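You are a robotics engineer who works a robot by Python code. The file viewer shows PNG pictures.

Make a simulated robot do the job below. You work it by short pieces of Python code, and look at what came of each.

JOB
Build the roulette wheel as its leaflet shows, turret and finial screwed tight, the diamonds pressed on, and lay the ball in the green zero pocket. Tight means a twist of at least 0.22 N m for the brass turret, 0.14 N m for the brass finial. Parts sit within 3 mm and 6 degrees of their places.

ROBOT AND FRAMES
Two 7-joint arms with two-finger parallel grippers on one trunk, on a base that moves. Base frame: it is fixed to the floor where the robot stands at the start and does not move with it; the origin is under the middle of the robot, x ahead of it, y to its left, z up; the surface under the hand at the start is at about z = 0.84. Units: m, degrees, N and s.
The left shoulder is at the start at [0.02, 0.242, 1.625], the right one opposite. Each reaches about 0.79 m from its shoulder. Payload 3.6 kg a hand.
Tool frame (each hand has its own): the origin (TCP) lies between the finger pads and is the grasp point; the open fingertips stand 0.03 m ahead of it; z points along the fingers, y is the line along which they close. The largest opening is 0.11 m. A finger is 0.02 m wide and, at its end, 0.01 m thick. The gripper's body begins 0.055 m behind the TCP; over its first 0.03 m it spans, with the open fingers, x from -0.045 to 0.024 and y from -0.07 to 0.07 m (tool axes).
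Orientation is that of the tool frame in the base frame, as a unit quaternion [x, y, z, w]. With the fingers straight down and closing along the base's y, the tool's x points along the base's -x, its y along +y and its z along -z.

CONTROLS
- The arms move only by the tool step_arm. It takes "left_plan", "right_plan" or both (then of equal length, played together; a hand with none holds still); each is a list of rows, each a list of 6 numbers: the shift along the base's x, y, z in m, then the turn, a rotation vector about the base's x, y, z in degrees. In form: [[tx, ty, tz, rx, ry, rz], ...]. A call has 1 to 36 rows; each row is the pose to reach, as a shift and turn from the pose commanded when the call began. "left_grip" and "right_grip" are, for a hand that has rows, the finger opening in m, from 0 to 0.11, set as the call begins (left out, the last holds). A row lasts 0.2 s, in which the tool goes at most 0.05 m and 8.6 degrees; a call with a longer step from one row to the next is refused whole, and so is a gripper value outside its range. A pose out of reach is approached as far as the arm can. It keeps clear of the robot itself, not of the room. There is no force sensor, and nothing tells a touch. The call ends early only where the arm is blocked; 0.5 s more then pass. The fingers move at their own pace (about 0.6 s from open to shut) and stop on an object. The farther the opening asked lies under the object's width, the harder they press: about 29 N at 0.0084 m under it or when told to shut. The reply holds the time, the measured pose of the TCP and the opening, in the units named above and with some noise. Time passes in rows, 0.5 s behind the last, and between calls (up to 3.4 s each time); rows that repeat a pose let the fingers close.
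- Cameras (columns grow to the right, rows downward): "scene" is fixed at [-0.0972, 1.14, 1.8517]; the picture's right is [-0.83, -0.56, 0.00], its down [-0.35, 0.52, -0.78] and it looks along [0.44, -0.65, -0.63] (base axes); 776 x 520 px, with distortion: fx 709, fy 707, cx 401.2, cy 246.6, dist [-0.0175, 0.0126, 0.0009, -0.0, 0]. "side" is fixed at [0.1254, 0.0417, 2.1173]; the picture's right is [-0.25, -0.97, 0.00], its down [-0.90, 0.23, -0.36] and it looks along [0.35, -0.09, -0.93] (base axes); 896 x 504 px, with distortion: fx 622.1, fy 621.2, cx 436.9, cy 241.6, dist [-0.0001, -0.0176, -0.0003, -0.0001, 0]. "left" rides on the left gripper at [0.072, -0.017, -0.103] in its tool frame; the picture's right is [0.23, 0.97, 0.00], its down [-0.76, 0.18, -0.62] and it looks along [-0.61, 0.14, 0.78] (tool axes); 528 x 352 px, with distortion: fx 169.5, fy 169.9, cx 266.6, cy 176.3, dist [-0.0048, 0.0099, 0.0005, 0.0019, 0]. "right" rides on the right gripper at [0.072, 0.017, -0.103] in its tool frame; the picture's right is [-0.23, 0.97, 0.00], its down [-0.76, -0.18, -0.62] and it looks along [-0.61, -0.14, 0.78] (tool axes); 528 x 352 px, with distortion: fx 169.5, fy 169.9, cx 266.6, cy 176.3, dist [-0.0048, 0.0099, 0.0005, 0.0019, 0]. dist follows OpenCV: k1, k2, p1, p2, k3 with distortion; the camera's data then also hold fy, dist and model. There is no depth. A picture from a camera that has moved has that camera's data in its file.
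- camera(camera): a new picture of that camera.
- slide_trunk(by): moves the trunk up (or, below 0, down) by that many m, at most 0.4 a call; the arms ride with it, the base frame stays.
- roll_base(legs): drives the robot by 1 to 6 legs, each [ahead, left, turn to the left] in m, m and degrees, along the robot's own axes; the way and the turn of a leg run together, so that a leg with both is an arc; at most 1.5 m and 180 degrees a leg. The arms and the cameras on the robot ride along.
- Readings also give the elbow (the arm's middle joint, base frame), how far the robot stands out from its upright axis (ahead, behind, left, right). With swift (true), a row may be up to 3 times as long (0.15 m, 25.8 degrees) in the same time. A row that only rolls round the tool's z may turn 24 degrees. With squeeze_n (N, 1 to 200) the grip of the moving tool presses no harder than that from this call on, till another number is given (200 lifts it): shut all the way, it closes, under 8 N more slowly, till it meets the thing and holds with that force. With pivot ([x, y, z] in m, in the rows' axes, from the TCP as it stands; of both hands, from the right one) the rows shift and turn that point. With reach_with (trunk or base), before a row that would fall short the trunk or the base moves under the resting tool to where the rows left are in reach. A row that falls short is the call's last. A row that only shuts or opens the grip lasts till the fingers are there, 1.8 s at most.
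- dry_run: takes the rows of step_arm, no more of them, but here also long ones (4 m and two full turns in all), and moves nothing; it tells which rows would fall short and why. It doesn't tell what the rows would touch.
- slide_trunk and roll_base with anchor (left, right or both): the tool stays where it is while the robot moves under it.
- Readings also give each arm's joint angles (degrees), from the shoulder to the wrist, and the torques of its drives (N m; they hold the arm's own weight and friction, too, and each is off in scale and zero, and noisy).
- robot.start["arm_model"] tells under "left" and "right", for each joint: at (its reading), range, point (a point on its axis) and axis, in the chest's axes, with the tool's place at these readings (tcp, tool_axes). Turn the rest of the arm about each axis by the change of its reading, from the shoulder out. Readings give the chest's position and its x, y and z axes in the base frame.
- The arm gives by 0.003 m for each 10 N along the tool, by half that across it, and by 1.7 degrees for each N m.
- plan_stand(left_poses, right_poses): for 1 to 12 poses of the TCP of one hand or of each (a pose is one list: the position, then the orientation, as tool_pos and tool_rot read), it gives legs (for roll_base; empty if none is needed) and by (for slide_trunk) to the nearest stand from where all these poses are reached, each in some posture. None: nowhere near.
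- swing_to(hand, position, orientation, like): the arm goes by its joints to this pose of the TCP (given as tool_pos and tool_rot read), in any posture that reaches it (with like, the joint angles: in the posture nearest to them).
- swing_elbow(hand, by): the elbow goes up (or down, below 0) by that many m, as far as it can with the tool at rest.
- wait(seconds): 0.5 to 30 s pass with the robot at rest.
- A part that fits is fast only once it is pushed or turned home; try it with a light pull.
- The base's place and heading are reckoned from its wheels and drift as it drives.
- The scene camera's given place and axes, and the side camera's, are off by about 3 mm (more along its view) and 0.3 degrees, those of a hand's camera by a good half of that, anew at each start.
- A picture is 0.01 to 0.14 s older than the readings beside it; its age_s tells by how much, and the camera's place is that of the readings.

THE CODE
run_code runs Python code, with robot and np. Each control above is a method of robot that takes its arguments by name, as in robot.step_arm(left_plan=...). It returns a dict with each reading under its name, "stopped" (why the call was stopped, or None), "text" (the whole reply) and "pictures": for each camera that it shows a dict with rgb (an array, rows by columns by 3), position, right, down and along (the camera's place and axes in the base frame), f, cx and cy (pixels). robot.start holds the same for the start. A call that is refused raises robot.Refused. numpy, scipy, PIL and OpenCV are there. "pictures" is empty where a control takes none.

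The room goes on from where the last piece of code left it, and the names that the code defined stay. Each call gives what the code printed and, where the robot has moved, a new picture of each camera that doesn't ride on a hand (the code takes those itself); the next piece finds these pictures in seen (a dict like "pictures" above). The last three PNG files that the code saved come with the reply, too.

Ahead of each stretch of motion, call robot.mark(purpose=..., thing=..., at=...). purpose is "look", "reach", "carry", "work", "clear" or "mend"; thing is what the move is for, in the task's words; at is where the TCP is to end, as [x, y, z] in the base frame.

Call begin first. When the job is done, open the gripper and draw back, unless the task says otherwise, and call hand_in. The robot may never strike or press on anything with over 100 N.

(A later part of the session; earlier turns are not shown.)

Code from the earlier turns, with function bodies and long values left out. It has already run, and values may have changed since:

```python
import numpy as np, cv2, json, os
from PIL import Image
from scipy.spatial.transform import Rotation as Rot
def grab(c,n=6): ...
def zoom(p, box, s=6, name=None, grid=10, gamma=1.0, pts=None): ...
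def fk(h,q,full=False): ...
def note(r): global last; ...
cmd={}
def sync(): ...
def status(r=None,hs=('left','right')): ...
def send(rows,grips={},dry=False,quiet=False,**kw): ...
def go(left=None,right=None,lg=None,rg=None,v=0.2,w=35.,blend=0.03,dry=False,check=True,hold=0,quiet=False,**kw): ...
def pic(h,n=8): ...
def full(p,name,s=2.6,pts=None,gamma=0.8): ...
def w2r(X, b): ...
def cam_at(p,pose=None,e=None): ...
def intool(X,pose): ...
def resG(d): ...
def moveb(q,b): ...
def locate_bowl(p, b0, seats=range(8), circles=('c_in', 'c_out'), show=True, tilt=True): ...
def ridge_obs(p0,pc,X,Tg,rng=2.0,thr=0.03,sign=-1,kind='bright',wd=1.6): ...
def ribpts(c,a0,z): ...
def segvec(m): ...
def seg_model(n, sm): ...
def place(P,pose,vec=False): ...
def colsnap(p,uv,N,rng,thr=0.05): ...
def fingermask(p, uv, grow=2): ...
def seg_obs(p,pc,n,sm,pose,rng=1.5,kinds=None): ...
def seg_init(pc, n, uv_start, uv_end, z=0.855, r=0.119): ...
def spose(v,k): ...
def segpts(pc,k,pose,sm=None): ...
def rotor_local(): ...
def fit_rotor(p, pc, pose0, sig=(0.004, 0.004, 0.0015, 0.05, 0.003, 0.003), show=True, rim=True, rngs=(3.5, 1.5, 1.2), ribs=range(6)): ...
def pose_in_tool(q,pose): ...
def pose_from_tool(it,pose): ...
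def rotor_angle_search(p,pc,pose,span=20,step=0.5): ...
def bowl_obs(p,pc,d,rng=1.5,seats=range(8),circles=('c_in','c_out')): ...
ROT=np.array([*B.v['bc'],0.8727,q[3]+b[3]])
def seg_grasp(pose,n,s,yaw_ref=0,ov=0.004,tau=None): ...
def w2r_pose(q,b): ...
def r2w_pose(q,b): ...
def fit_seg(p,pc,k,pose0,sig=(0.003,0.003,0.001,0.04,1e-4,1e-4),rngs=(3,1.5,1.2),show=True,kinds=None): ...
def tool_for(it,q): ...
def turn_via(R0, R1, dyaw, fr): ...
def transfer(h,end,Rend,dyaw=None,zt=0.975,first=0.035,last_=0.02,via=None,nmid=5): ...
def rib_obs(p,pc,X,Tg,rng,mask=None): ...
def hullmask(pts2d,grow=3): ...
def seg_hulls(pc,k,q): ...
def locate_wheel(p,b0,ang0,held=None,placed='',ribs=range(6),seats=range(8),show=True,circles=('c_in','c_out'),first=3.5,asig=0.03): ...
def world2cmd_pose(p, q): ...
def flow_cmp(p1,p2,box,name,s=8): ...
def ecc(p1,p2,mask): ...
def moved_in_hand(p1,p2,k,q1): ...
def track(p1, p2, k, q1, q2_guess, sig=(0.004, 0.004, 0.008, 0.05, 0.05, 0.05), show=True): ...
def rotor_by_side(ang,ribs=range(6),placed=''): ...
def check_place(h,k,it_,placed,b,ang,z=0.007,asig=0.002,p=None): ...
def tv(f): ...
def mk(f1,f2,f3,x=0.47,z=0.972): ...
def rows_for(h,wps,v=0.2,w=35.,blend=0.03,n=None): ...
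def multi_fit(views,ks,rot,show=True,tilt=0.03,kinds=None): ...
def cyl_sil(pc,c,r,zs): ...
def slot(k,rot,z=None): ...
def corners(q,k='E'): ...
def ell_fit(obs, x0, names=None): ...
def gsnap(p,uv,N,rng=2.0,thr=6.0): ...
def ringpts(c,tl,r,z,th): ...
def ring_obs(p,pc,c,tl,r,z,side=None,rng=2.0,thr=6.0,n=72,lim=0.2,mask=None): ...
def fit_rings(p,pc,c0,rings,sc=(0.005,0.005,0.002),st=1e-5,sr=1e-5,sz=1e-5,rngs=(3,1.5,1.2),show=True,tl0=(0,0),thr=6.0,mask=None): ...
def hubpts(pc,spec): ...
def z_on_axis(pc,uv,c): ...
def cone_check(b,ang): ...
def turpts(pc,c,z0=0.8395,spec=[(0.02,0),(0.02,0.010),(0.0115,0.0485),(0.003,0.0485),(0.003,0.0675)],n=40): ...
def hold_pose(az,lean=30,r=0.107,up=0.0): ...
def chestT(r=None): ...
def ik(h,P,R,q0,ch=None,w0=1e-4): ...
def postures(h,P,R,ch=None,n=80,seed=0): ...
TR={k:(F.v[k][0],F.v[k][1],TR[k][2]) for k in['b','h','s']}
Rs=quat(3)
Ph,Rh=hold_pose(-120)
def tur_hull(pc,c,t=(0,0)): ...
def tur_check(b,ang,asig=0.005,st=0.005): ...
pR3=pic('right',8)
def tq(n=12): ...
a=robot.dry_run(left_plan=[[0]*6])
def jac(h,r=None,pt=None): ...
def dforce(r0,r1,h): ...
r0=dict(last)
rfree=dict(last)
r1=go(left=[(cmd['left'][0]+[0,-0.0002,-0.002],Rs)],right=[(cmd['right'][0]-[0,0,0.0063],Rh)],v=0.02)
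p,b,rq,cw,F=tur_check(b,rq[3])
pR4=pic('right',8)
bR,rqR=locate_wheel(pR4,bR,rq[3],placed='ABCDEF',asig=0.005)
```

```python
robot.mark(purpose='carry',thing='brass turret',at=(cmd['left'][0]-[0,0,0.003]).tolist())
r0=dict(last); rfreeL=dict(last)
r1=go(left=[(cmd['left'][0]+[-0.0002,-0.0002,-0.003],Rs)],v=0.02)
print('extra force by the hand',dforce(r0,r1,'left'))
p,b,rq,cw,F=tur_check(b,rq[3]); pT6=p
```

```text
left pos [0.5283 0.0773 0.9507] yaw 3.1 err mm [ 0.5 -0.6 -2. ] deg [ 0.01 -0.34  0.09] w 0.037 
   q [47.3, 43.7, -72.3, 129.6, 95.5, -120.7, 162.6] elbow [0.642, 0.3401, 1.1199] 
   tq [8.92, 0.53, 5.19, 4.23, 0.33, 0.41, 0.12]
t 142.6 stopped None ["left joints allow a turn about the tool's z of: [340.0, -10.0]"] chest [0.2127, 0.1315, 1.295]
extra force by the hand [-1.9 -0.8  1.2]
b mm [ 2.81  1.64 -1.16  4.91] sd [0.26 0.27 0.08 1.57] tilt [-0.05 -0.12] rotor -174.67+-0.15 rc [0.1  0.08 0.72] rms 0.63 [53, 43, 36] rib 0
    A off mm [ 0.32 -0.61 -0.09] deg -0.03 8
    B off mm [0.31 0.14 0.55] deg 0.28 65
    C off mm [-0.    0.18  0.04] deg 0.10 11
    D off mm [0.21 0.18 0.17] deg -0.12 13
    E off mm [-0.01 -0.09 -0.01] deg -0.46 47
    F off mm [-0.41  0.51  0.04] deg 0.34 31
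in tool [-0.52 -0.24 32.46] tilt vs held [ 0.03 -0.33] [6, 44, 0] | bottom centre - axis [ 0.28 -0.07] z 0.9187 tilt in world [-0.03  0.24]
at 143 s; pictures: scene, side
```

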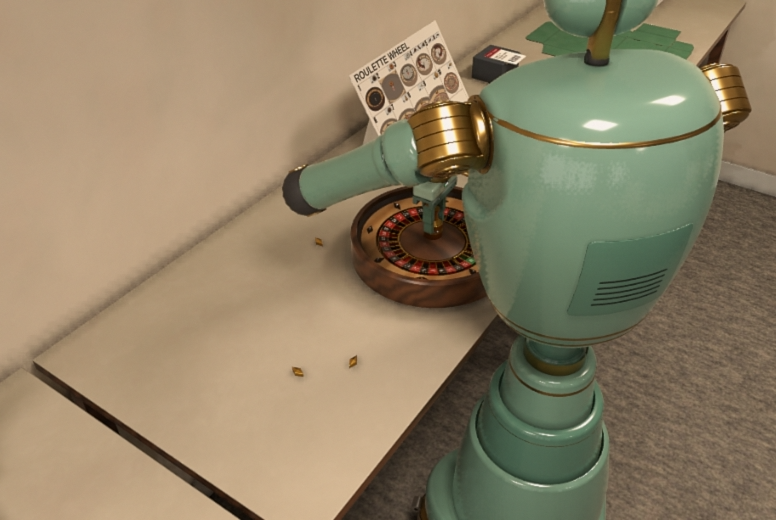

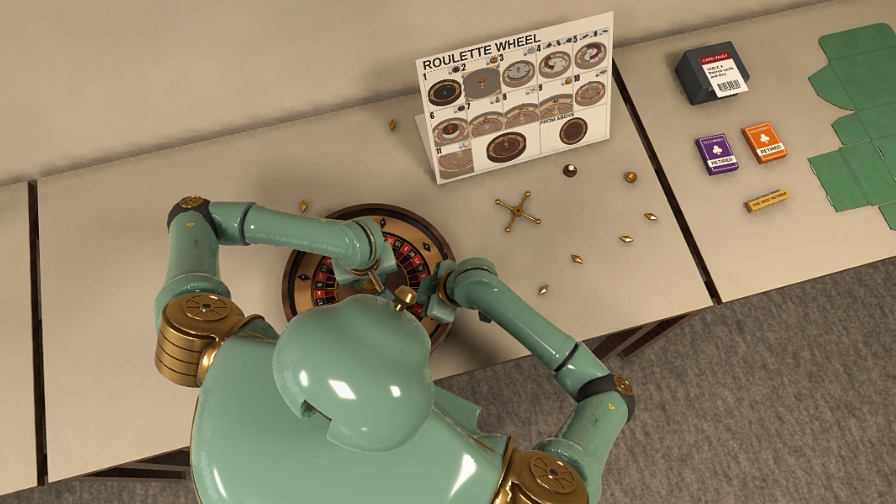

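```python
r0=dict(last)
r1=go(left=[(cmd['left'][0]+[-0.0001,0.0,-0.0035],Rs)],v=0.02)
print('extra force by the hand',dforce(r0,r1,'left'),dforce(rfreeL,r1,'left'))
p,b,rq,cw,F=tur_check(b,rq[3]); pT7=p
psc=grab('scene',8); zoom(psc,(410,200,460,250),16,'a.png',10,gamma=0.7)
```

```text
left pos [0.5283 0.0775 0.9506] yaw 3.1 err mm [ 0.6 -0.4  1.4] deg [-0.11 -0.35  0.09] w 0.0364 
   q [47.1, 43.8, -72.2, 129.6, 95.3, -120.4, 162.3] elbow [0.6399, 0.3437, 1.1221] 
   tq [6.01, 1.88, 3.5, 2.43, 0.2, 0.56, 0.09]
t 143.2 stopped None ["left joints allow a turn about the tool's z of: [340.0, -10.0]"] chest [0.2122, 0.1316, 1.2952]
extra force by the hand [  0.1  -0.9 -10.4] [-1.7 -1.8 -9.2]
b mm [2.9  1.62 2.26 4.45] sd [0.26 0.27 0.08 1.57] tilt [-0.05 -0.08] rotor -174.65+-0.15 rc [0.07 0.04 0.68] rms 0.63 [53, 42, 36] rib 0
    A off mm [ 0.3  -0.6  -0.08] deg -0.03 8
    B off mm [0.33 0.11 0.51] deg 0.29 65
    C off mm [-0.08  0.18  0.03] deg 0.11 11
    D off mm [0.18 0.16 0.22] deg -0.08 14
    E off mm [-0.01 -0.17 -0.01] deg -0.51 47
    F off mm [-0.44  0.48  0.01] deg 0.35 31
in tool [-0.43 -0.28 32.47] tilt vs held [ 0.04 -0.26] [5, 42, 0] | bottom centre - axis [ 0.27 -0.05] z 0.9187 tilt in world [-0.03  0.28]
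at 143 s; pictures: scene, side, a.png
```

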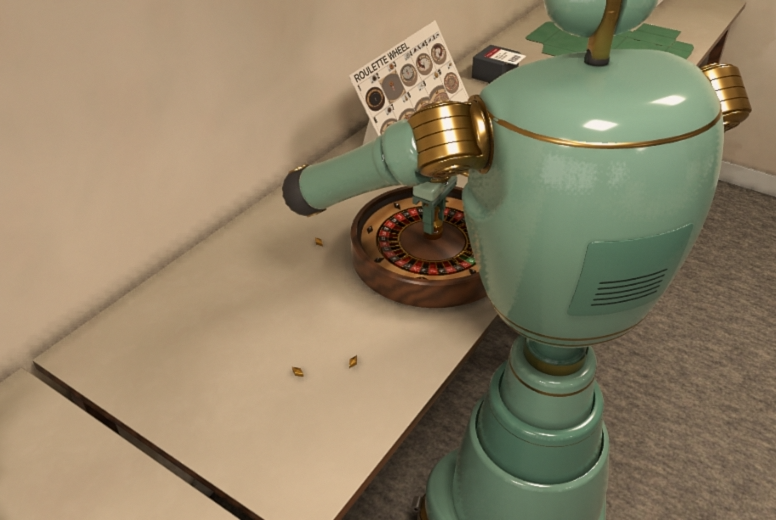

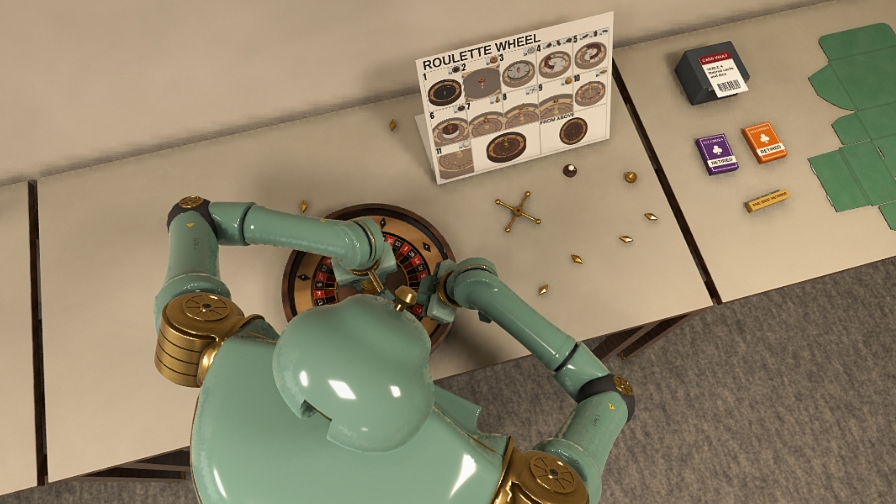

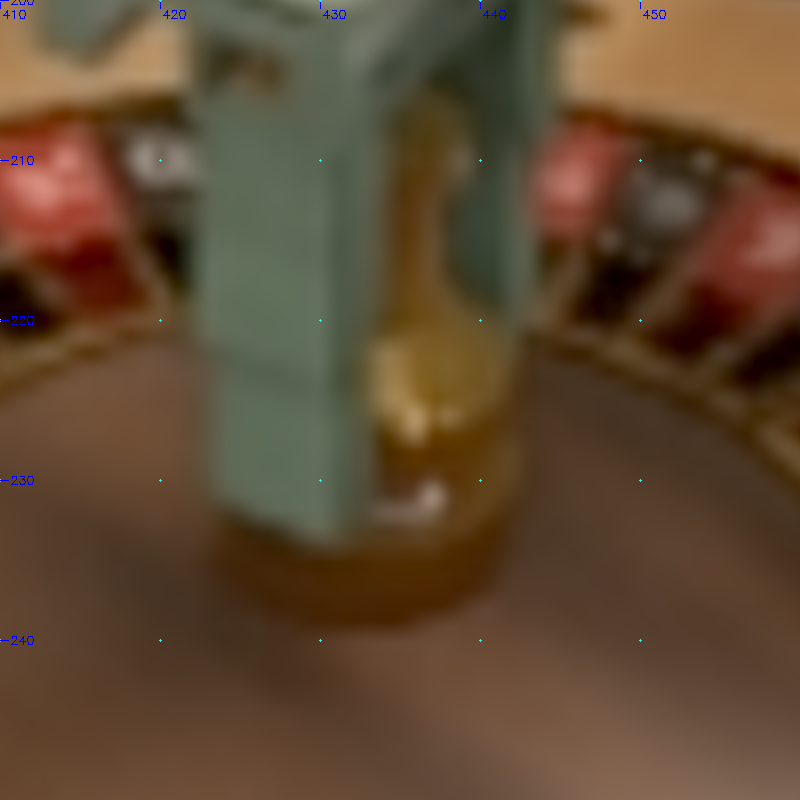

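```python
def roll_rows(h,dyaw,dz=0.0,off=(0,0,0),step=20.,dxy=(0,0)):
    n=int(np.ceil(abs(dyaw)/step)); P0,R0=cmd[h]; o=R0.apply(off); o[2]=0; rows=[]
    for i in range(1,n+1):
        f=i/n; a=dyaw*f; t=o-Rot.from_euler('z',a,degrees=True).apply(o)+[dxy[0]*f,dxy[1]*f,dz*f]; rows.append([*t,0,0,a])
    return [[float(x) for x in r] for r in rows]
robot.mark(purpose='work',thing='brass turret (screw it on)',at=cmd['left'][0].tolist())
rows=roll_rows('left',-180,0.0,(-0.0007,0,0))
print(robot.dry_run(left_plan=rows)['text'])
r0=dict(last)
try:
    r1=send({'left':rows})
    print('extra force by the hand',dforce(rfreeL,r1,'left'),dforce(rfree,r1,'right'),r1['right_joint torques'])
    p,b,rq,cw,F=tur_check(b,rq[3],asig=0.03); pT8=p
    full(p,'a.png')
except robot.Refused as e: print('refused',e)
```

```text
every row is in reach
left pos [0.5286 0.0773 0.9502] yaw -177.0 err mm [-0.5 -0.7  1. ] deg [ 0.22  0.35 -0.02] w 0.0363 
   q [42.2, 42.5, -66.5, 129.1, 96.9, -125.3, -17.8] elbow [0.631, 0.3466, 1.1067] 
   tq [6.01, 1.66, 3.88, 3.09, 0.0, 0.62, 0.14]
t 145.7 stopped None ["left joints allow a turn about the tool's z of: [160.0, -190.0]"] chest [0.2121, 0.1318, 1.2954]
extra force by the hand [-1.7 -2.9 -8.1] [-0.7  0.9 -3. ] [9.89, -2.52, 2.76, 3.49, 0.31, 0.25, 0.0]
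b mm [2.48 1.6  1.56 4.88] sd [0.18 0.24 0.08 1.07] tilt [0.26 0.26] rotor -174.66+-0.19 rc [-0.    0.36  0.49] rms 0.67 [57, 45, 41] rib 0
    B off mm [-0.13  0.46 -0.43] deg 0.52 60
    C off mm [-0.23  0.16  0.21] deg -0.00 29
    D off mm [0.71 0.37 0.74] deg -0.24 50
    E off mm [ 0.23 -0.34 -0.15] deg -0.69 46
in tool [-0.89  0.   32.53] tilt vs held [-0.36 -0.14] [12, 53, 0] | bottom centre - axis [-0.94 -0.4 ] z 0.9180 tilt in world [ 0.24 -0.1 ]
at 146 s; pictures: scene, side, a.png
```

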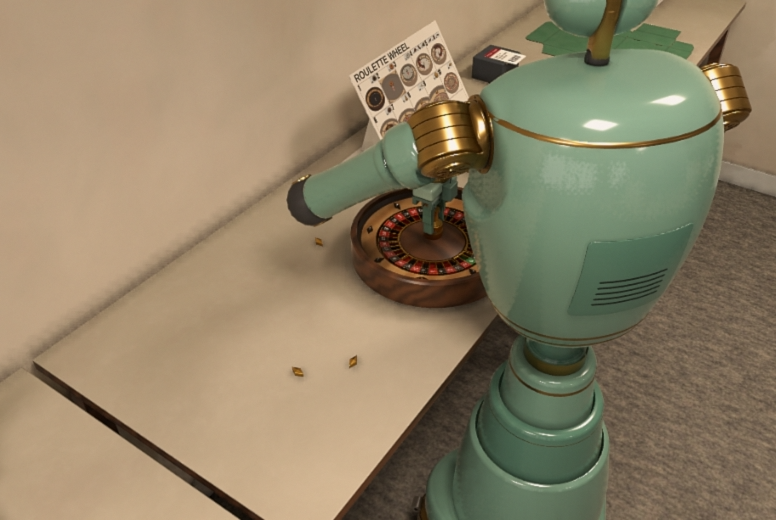

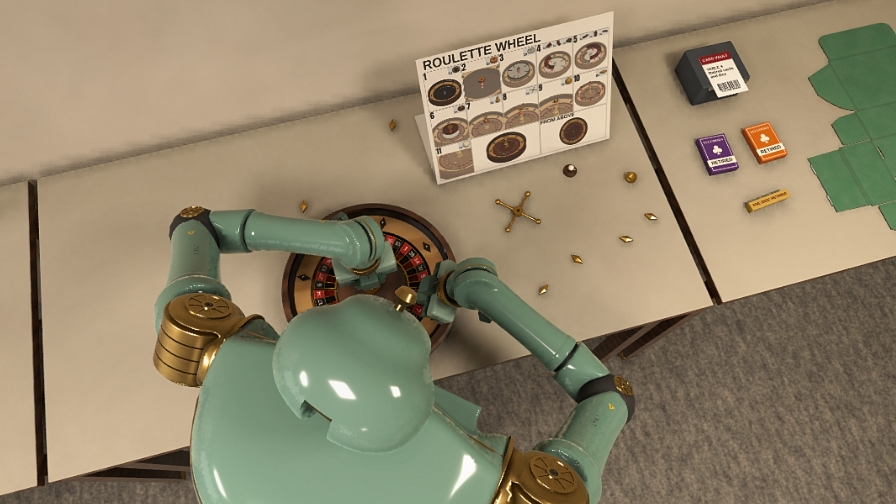

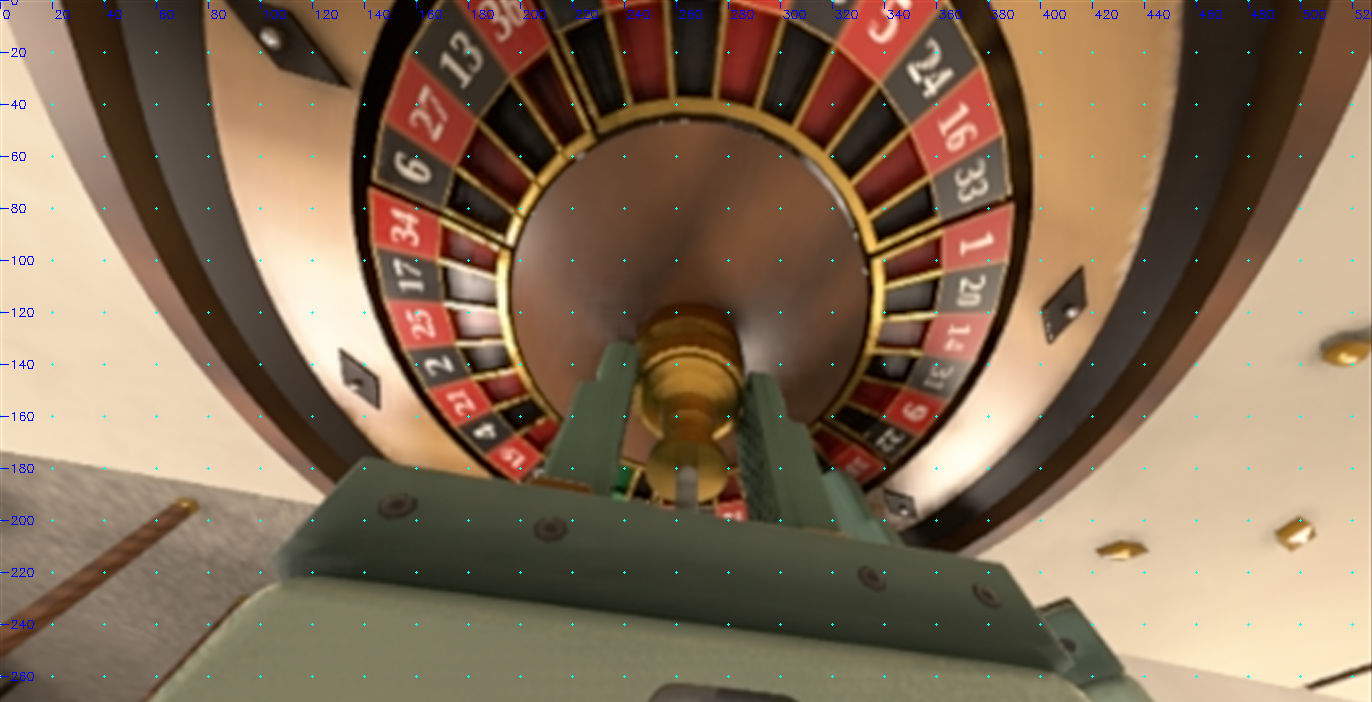

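```python
OFF=(-0.00045,-0.0001,0)
rows=roll_rows('left',-148,0.0,OFF,step=22,dxy=(-0.0002,-0.0002))
t=robot.dry_run(left_plan=rows)['text']; print(t); assert 'every row' in t
r1=send({'left':rows})
print('extra force by the hand',dforce(rfreeL,r1,'left'),dforce(rfree,r1,'right'),r1['right_joint torques'])
p,b,rq,cw,F=tur_check(b,rq[3],asig=0.03); pT9=p
full(p,'a.png')
```

```text
every row is in reach
left pos [0.5294 0.0774 0.9488] yaw 35.3 err mm [ 1.4 -0.3 -0.4] deg [ 0.36 -0.37  0.28] w 0.0363 
   q [35.9, 39.7, -59.8, 129.1, 98.1, -133.2, -163.9] elbow [0.6108, 0.3479, 1.0848] 
   tq [6.22, 1.04, 4.25, 3.43, 0.33, 0.81, 0.12]
t 147.4 stopped None ["left joints allow a turn about the tool's z of: [10.0, -330.0]"] chest [0.2134, 0.1329, 1.2958]
extra force by the hand [-2.8 -2.8 -5.7] [-0.3  0.6 -2.6] [9.89, -2.61, 3.16, 3.65, 0.2, 0.28, -0.03]
b mm [ 2.53  1.37  1.1  10.02] sd [0.21 0.18 0.08 0.91] tilt [ 0.21 -0.26] rotor -174.87+-0.17 rc [ 0.12 -0.02  0.49] rms 0.73 [60, 40, 48] rib 0
    A off mm [ 0.1  -0.65 -0.16] deg -0.02 12
    B off mm [ 0.36 -0.04  0.56] deg 0.08 53
    D off mm [0.52 0.36 0.12] deg -0.18 41
    E off mm [-0.05 -0.27  0.15] deg -0.37 47
    F off mm [-0.61  0.19 -0.33] deg 0.43 29
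in tool [-0.22 -0.17 32.46] tilt vs held [-0.13 -0.08] [5, 46, 0] | bottom centre - axis [0.06 0.18] z 0.9175 tilt in world [0.04 0.06]
at 147 s; pictures: scene, side, a.png
```

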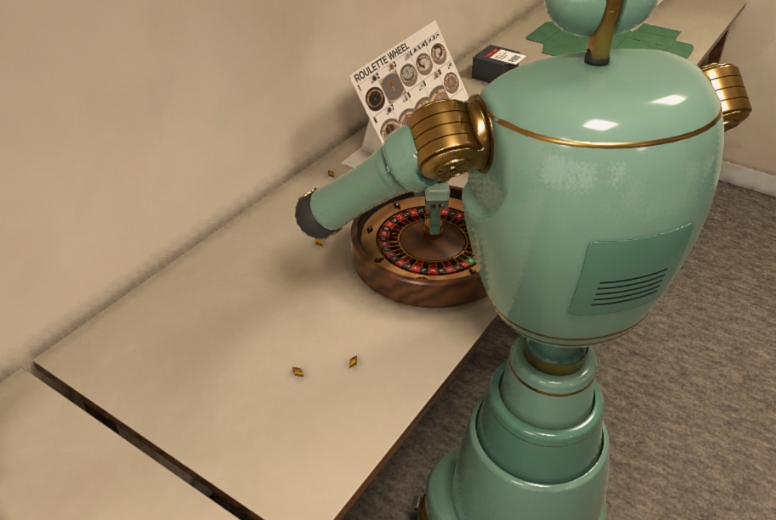

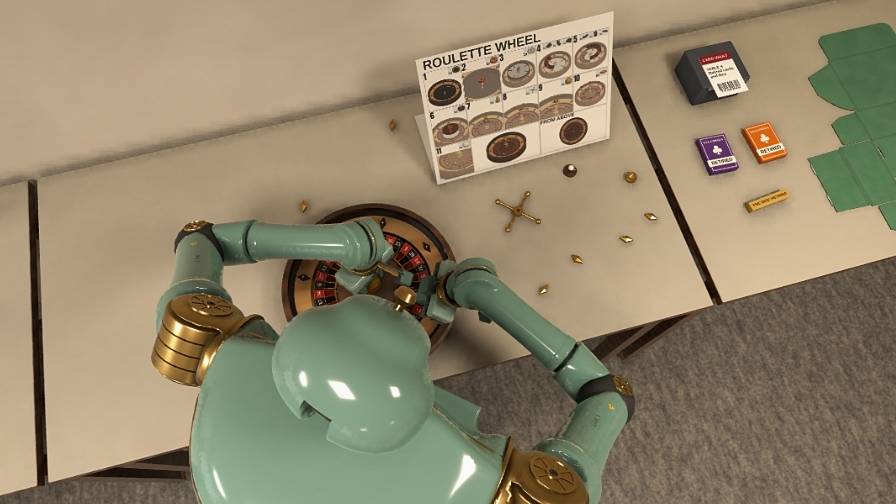

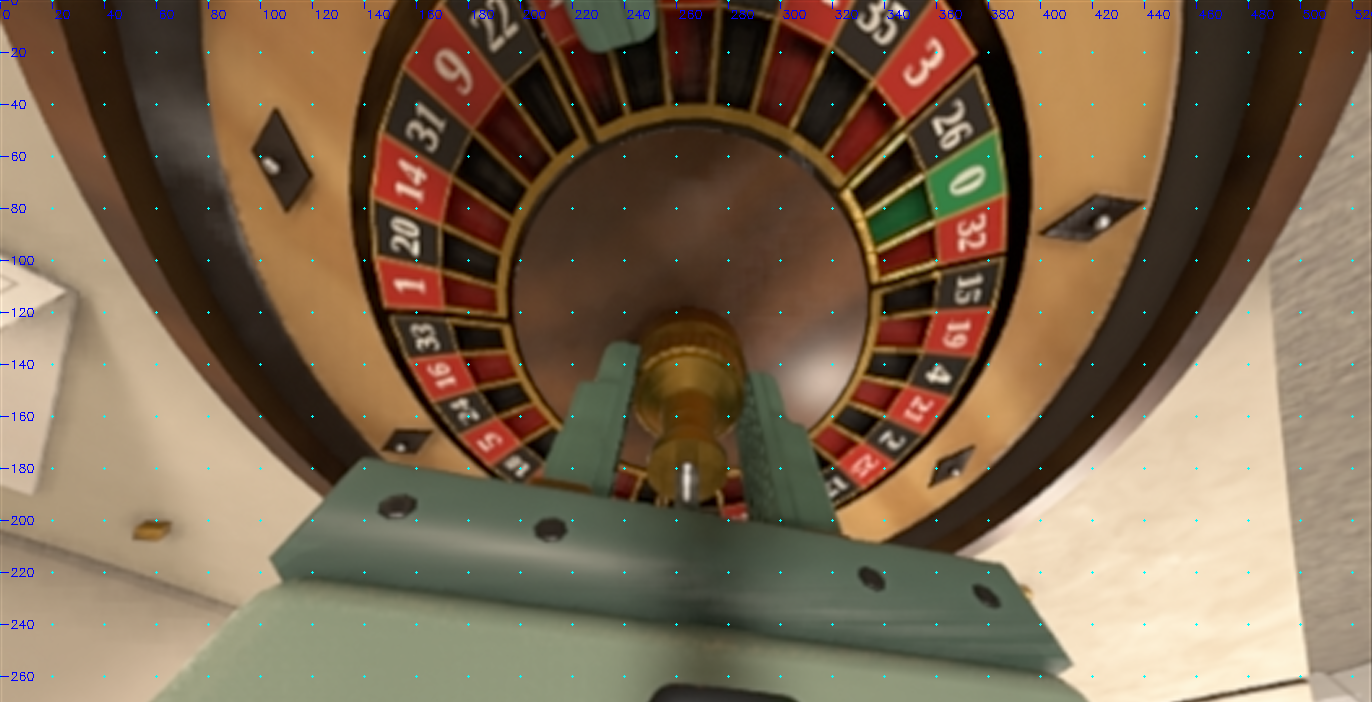

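```python
PITCH=0.00125
def rewind(h,dyaw,opening,to=None):
    d=(0,0,0) if to is None else np.array(to)-cmd[h][0]
    rows=[[0.]*6]+roll_rows(h,dyaw,d[2],(0,0,0),step=23.5,dxy=d[:2])
    t=robot.dry_run(**{h+'_plan':rows})['text']; assert 'every row' in t,t
    return send({h:rows},{h:opening},quiet=True)
def stroke(h,dyaw,sq,pitch,step=23.5,close=True,off=(0,0,0),dz0=0.0):
    rows=([[0.]*6] if close else [])+roll_rows(h,dyaw,pitch*dyaw/360+dz0,off,step=step)
    t=robot.dry_run(**{h+'_plan':rows})['text']; assert 'every row' in t,t
    return send({h:rows},{h:0.0} if close else {},squeeze_n=sq) if close else send({h:rows})
ax=w2r([ROT[0],ROT[1],0],np.array([0.0026,0.0015,0,0.0045]))[:2]; print(ax,cmd['left'][0])
r=rewind('left',328,0.048,to=[ax[0],ax[1],0.9512]); status(r,['left']); rfreeL=dict(r)
def tur_abs(b,ang,z0,asig=0.03):
    p=pic('left',8); b,rq=locate_wheel(p,b,ang,held=tur_hull(cam_at(p),w2r([ROT[0],ROT[1],z0],b)),placed='ABCDEF',asig=asig,show=False)
    F=fit_rings(p,p['cam'],np.array([rq[0],rq[1],z0]),{'h':TR['h']},sc=(0.0002,0.0002,0.002),sr=0.00005,sz=0.00001,rngs=(2,1.0),thr=8,show=False)
    print('b',(b*1000).round(2),'rotor %.2f'%np.degrees(rq[3]),'turret bottom',F.v['c'].round(4),'sd',(F.sd['c']*1000).round(2),[len(e[1]) for e in F.E],'in tool',(intool(w2r(F.v['c'],b),p['cmd'])*1000).round(2))
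    return p,b,rq,F.v['c']
p,b,rq,cw=tur_abs(b,rq[3],0.9175)
full(p,'a.png')
```

```text
[0.52872995 0.0781282 ] [0.52801242 0.07767338 0.94923271]
left pos [0.5289 0.0793 0.9495] yaw 3.4 err mm [ 0.2  1.2 -1.7] deg [ 0.12 -0.34  0.44] w 0.0485 
   q [47.0, 43.8, -72.2, 129.6, 95.2, -120.5, 162.5] elbow [0.642, 0.3447, 1.1233] 
   tq [8.32, 1.66, 5.04, 3.06, 0.02, 0.07, 0.12]
t 151.1 stopped None ["left joints allow a turn about the tool's z of: [340.0, -10.0]"] chest [0.2119, 0.1316, 1.2943]
b [ 2.52  2.18 -0.57  7.72] rotor -174.84 turret bottom [0.5313 0.0792 0.9181] sd [0.18 0.07 0.23] [49] in tool [ 0.06 -1.06 32.5 ]
at 151 s; pictures: scene, side, a.png
```

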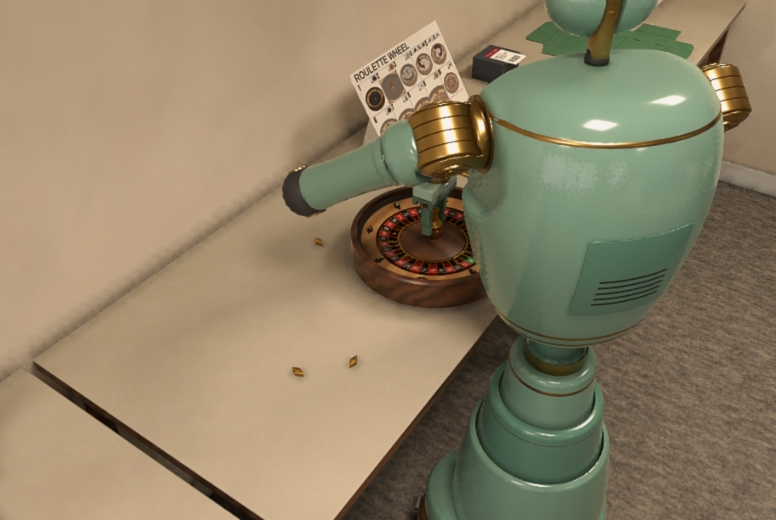

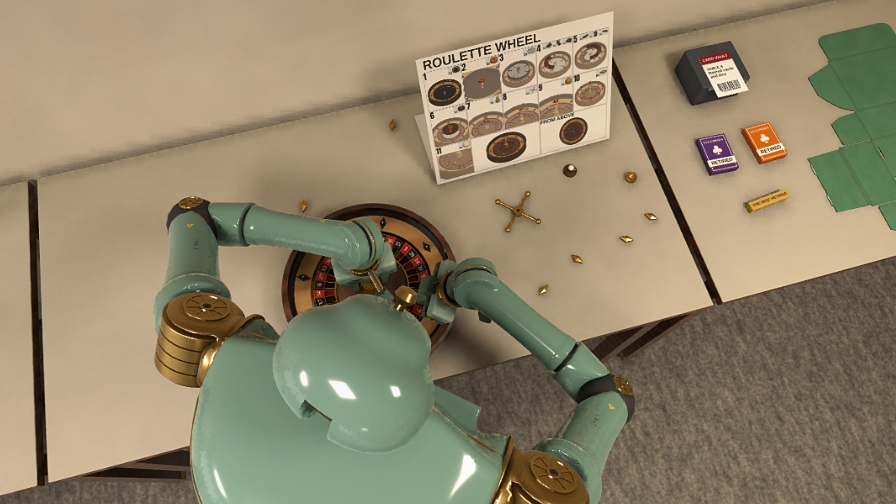

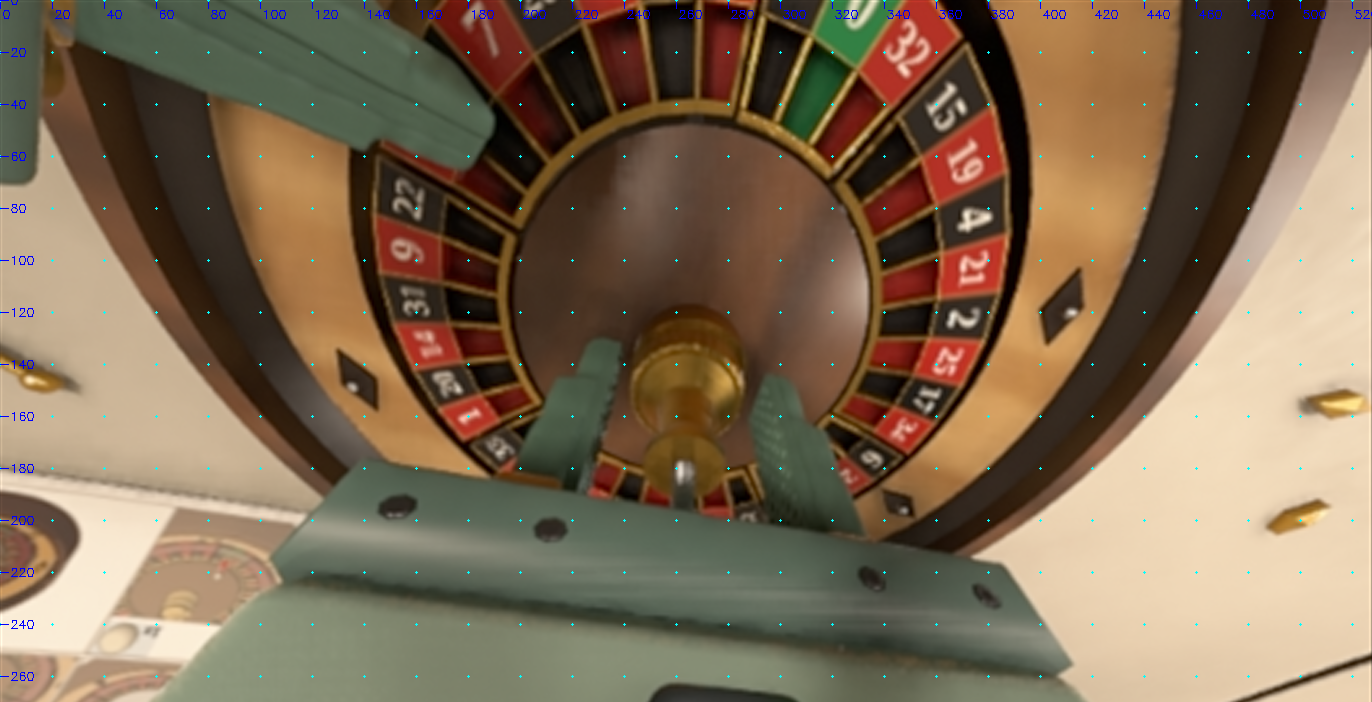

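```python
def after(rl):
    global p,b,rq,cw
    print('q7 torque',last['left_joint torques'][6],'extra force',dforce(rfreeL,last,'left'),'right',dforce(rfree,last,'right'))
    p,b,rq,cw=tur_abs(b,rq[3],cw[2]-rl)
r=stroke('left',-328,10,PITCH); after(0.0011)
```

```text
left pos [0.5275 0.0778 0.9483] yaw 35.2 err mm [-1.2 -0.3 -1.8] deg [ 0.18 -0.18  0.17] w 0.0366 
   q [34.9, 39.7, -58.8, 129.5, 98.0, -133.7, -164.0] elbow [0.6101, 0.3519, 1.081] 
   tq [7.83, 2.79, 5.18, 4.93, 0.05, 0.0, 0.14]
t 156.1 stopped None ["left joints allow a turn about the tool's z of: [10.0, -330.0]"] chest [0.2122, 0.1312, 1.2946]
q7 torque 0.14 extra force [-0.3  2.7  5.1] right [-0.5 -0.2 -2.6]
b [ 1.6   1.59 -0.36  7.25] rotor -174.63 turret bottom [0.5305 0.0798 0.9164] sd [0.13 0.14 0.23] [50] in tool [-1.70e-01  1.00e-02  3.33e+01]
at 156 s; pictures: scene, side
```

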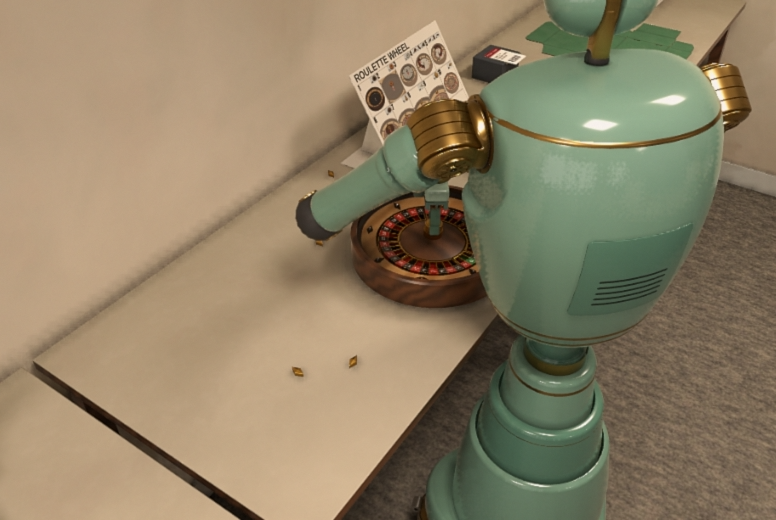

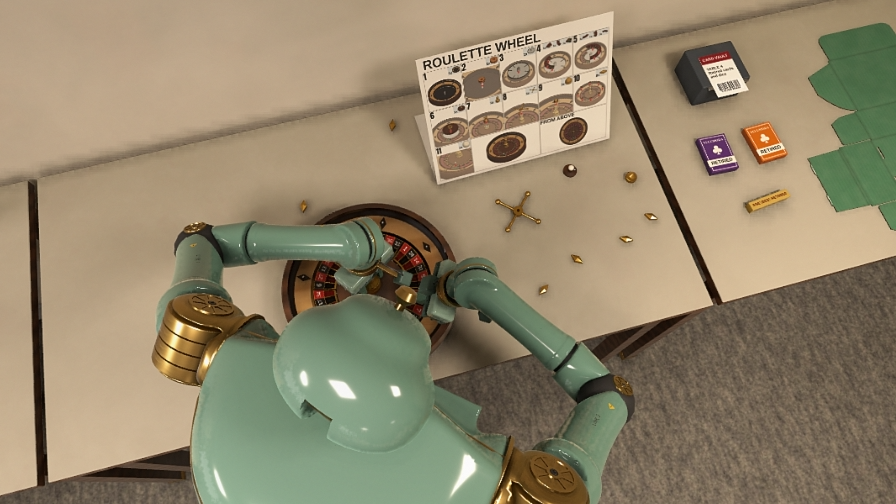

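```python
r=rewind('left',328,0.048,to=[ax[0]+0.0003,ax[1]-0.0003,cmd['left'][0][2]]); rfreeL=dict(r)
p,b,rq,cw=tur_abs(b,rq[3],cw[2])
r=stroke('left',-328,10,PITCH,dz0=-0.0004); after(0.0011)
zoom(p,(225,100,305,200),9,'a.png',10,gamma=0.7)
```

```text
b [1.75 2.36 0.32 3.72] rotor -174.59 turret bottom [0.5312 0.0794 0.9166] sd [0.18 0.07 0.23] [47] in tool [-0.42 -0.76 33.8 ]
left pos [0.5275 0.0788 0.9486] yaw 35.2 err mm [-1.5  1.   0.1] deg [ 0.36 -0.01  0.17] w 0.0364 
   q [35.4, 39.8, -59.3, 129.0, 98.0, -133.1, -164.4] elbow [0.6128, 0.3488, 1.0841] 
   tq [6.46, 2.42, 4.09, 2.36, -0.25, 0.22, 0.15]
t 164.9 stopped None ["left joints allow a turn about the tool's z of: [10.0, -340.0]"] chest [0.2117, 0.1327, 1.2958]
q7 torque 0.15 extra force [ 0.2 -1.1 -6.2] right [-0.2  0.4 -2.9]
b [1.71 1.71 1.04 6.03] rotor -174.62 turret bottom [0.5312 0.0797 0.9155] sd [0.13 0.14 0.23] [52] in tool [-0.44 -0.08 34.11]
at 165 s; pictures: scene, side, a.png
```

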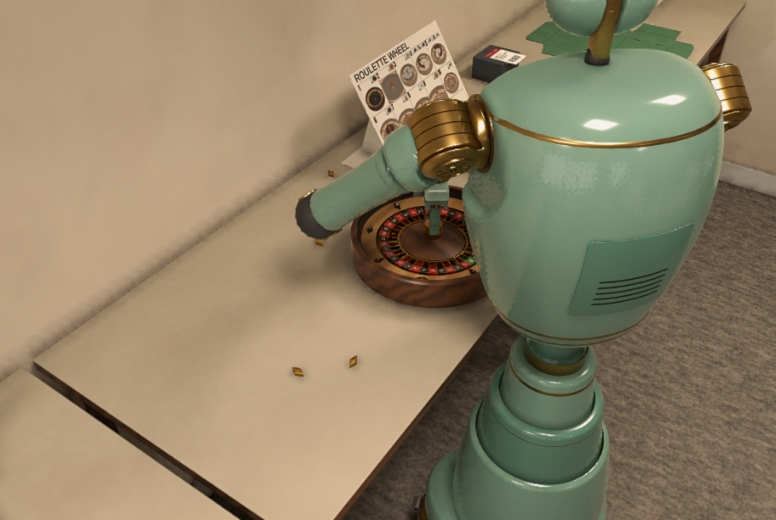

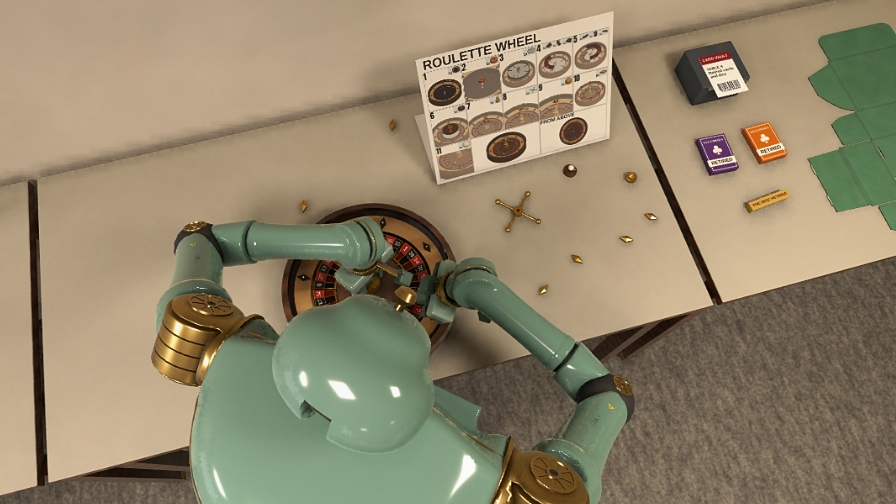

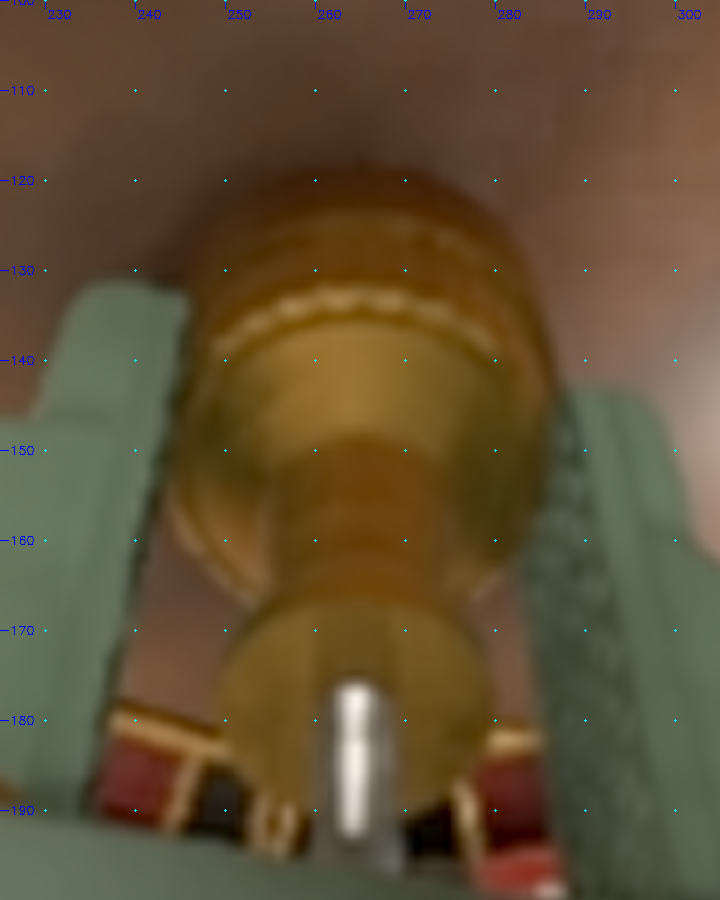

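```python
def rewind2(h,dyaw,opening,to=None,oh=None,od=None):
    d=(0,0,0) if to is None else np.array(to)-cmd[h][0]
    rows={h:[[0.]*6]+roll_rows(h,dyaw,d[2],(0,0,0),step=23.5,dxy=d[:2])}; n=len(rows[h])
    if oh: rows[oh]=[[*(np.array(od)*i/(n-1)).tolist(),0.,0.,0.] for i in range(n)]
    t=robot.dry_run(**{k+'_plan':v for k,v in rows.items()})['text']; assert 'every row' in t,t
    return send(rows,{h:opening},quiet=True)
r=rewind2('left',328,0.048,to=[ax[0]+0.0005,ax[1]-0.0003,cmd['left'][0][2]],oh='right',od=[0,0,-0.0012]); rfreeL=dict(r); status(r,['right']); print(dforce(rfree,r,'right'))
p,b,rq,cw=tur_abs(b,rq[3],cw[2])
r=stroke('left',-328,10,PITCH); after(0.0011)
zoom(p,(225,100,305,200),9,'a.png',10,gamma=0.7)
```

```text
right pos [ 0.4724 -0.0204  0.9163] yaw 60.3 err mm [ 0.8 -0.5  3.1] deg [0.39 0.06 0.26] w 0.0002 
   q [44.0, 19.3, -74.0, 104.4, 80.6, -81.9, -2.9] elbow [0.1736, -0.2533, 1.065] 
   tq [9.96, -1.51, 3.29, 3.22, 0.04, -0.06, -0.04]
t 168.6 stopped None ["left joints allow a turn about the tool's z of: [340.0, -10.0]", "right joints allow a turn about the tool's z of: [180.0, -170.0]"] chest [0.2123, 0.1333, 1.294]
[-1.4 -1.3 -2.4]
b [ 1.7   2.23 -0.09  8.83] rotor -174.66 turret bottom [0.5313 0.0791 0.9155] sd [0.18 0.08 0.23] [41] in tool [-0.34 -0.92 32.91]
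left pos [0.5282 0.0787 0.9475] yaw 34.7 err mm [-1.   0.9  0.1] deg [ 0.51 -0.08 -0.34] w 0.0366 
   q [35.7, 39.9, -59.9, 128.8, 97.3, -132.1, -165.4] elbow [0.6106, 0.3494, 1.0844] 
   tq [7.95, 2.15, 4.63, 3.21, -0.14, -0.03, 0.08]
t 172.9 stopped None ["left joints allow a turn about the tool's z of: [10.0, -340.0]"] chest [0.212, 0.1333, 1.2942]
q7 torque 0.08 extra force [ 0.5  0.8 -1.1] right [-0.6 -1.  -2.8]
b [ 1.45  1.58 -0.1   0.95] rotor -174.62 turret bottom [0.5308 0.0798 0.9134] sd [0.13 0.14 0.23] [48] in tool [-0.34  0.21 33.88]
at 173 s; pictures: scene, side, a.png
```

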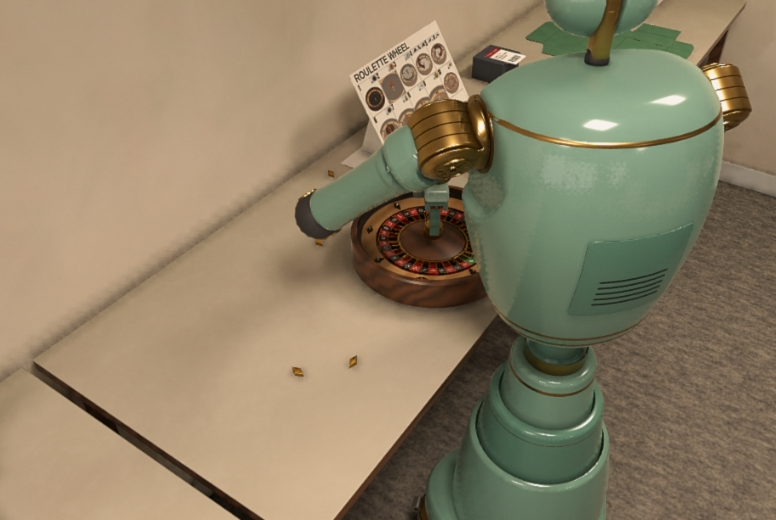

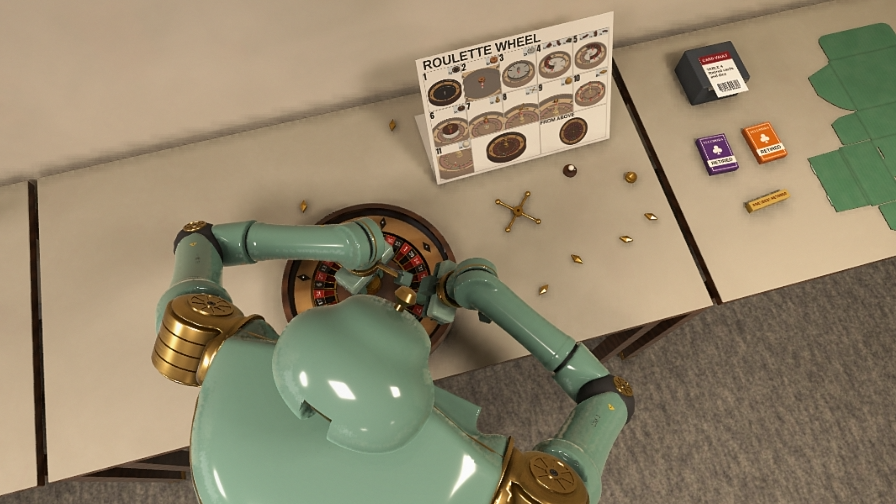

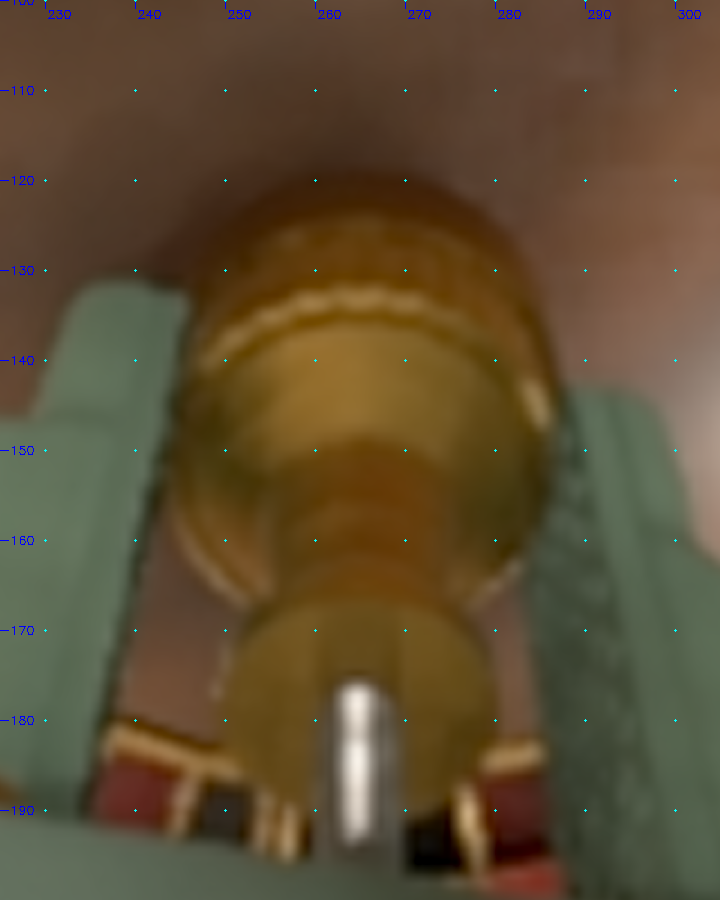

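```python
r=rewind2('left',328,0.048,to=[ax[0]+0.0005,ax[1]-0.0003,cmd['left'][0][2]]); rfreeL=dict(r); print('q7 free',r['left_joint torques'][6])
p,b,rq,cw=tur_abs(b,rq[3],cw[2])
for i in range(3):
    r=stroke('left',-94 if i<2 else -140,10,PITCH,close=(i==0)); after(0.0003)
    if abs(r['left_joint torques'][6]-0.12)>0.12 or abs(np.degrees(rq[3])+174.65)>1.5: break
zoom(p,(225,100,305,200),9,'a.png',10,gamma=0.7)
```

```text
q7 free 0.1
b [ 2.28  1.86 -0.73  5.7 ] rotor -174.78 turret bottom [0.5314 0.079  0.9139] sd [0.18 0.07 0.24] [42] in tool [ 0.21 -0.68 32.74]
left pos [0.5285 0.0773 0.9442] yaw -91.0 err mm [-0.7 -0.5 -2.9] deg [-0.32  0.    0.03] w 0.0368 
   q [43.9, 43.3, -69.2, 129.1, 94.5, -121.5, 66.9] elbow [0.6334, 0.3483, 1.1127] 
   tq [8.28, 2.03, 4.92, 3.27, -0.22, -0.01, 0.19]
t 179.0 stopped None ["left joints allow a turn about the tool's z of: [240.0, -100.0]"] chest [0.212, 0.1311, 1.294]
q7 torque 0.19 extra force [ 0.3 -0.2  0.4] right [-0.3 -0.2 -2.4]
b [ 1.6   1.42 -0.38  2.75] rotor -174.91 turret bottom [0.5308 0.0796 0.9156] sd [0.1  0.18 0.26] [25] in tool [ 4.000e-01 -1.000e-02  3.109e+01]
left pos [0.5288 0.0773 0.9442] yaw 175.4 err mm [-0.4 -0.5 -2.5] deg [0.14 0.57 0.41] w 0.0377 
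   q [40.8, 42.3, -65.5, 128.6, 96.0, -125.0, -26.5] elbow [0.6265, 0.3478, 1.1026] 
   tq [7.67, 2.86, 4.65, 3.87, -0.22, -0.26, 0.01]
t 180.2 stopped None ["left joints allow a turn about the tool's z of: [150.0, -200.0]"] chest [0.2117, 0.1311, 1.2942]
q7 torque 0.01 extra force [0.8 2.  1.6] right [ 1.6 -0.8 -4.2]
b [ 2.15  1.29 -0.18  9.51] rotor -175.68 turret bottom [0.5317 0.079  0.9159] sd [0.18 0.07 0.22] [41] in tool [ 0.32  0.04 30.61]
left pos [0.5301 0.0783 0.9457] yaw 35.0 err mm [ 0.9  0.5 -0.5] deg [ 0.4  -0.12  0.02] w 0.0373 
   q [35.8, 40.1, -60.2, 128.5, 96.8, -131.4, -165.7] elbow [0.612, 0.3505, 1.0825] 
   tq [7.49, 0.76, 4.01, 3.65, 0.09, 0.39, 0.04]
t 182.0 stopped None ["left joints allow a turn about the tool's z of: [10.0, -340.0]"] chest [0.2118, 0.132, 1.295]
q7 torque 0.04 extra force [-1.8 -1.3 -1.4] right [ 0.8 -0.5 -3.3]
b [ 2.63  2.17 -0.29  4.8 ] rotor -176.18 turret bottom [0.5316 0.0794 0.914 ] sd [0.14 0.14 0.24] [27] in tool [ 0.6  -0.31 31.95]
at 182 s; pictures: scene, side, a.png
```

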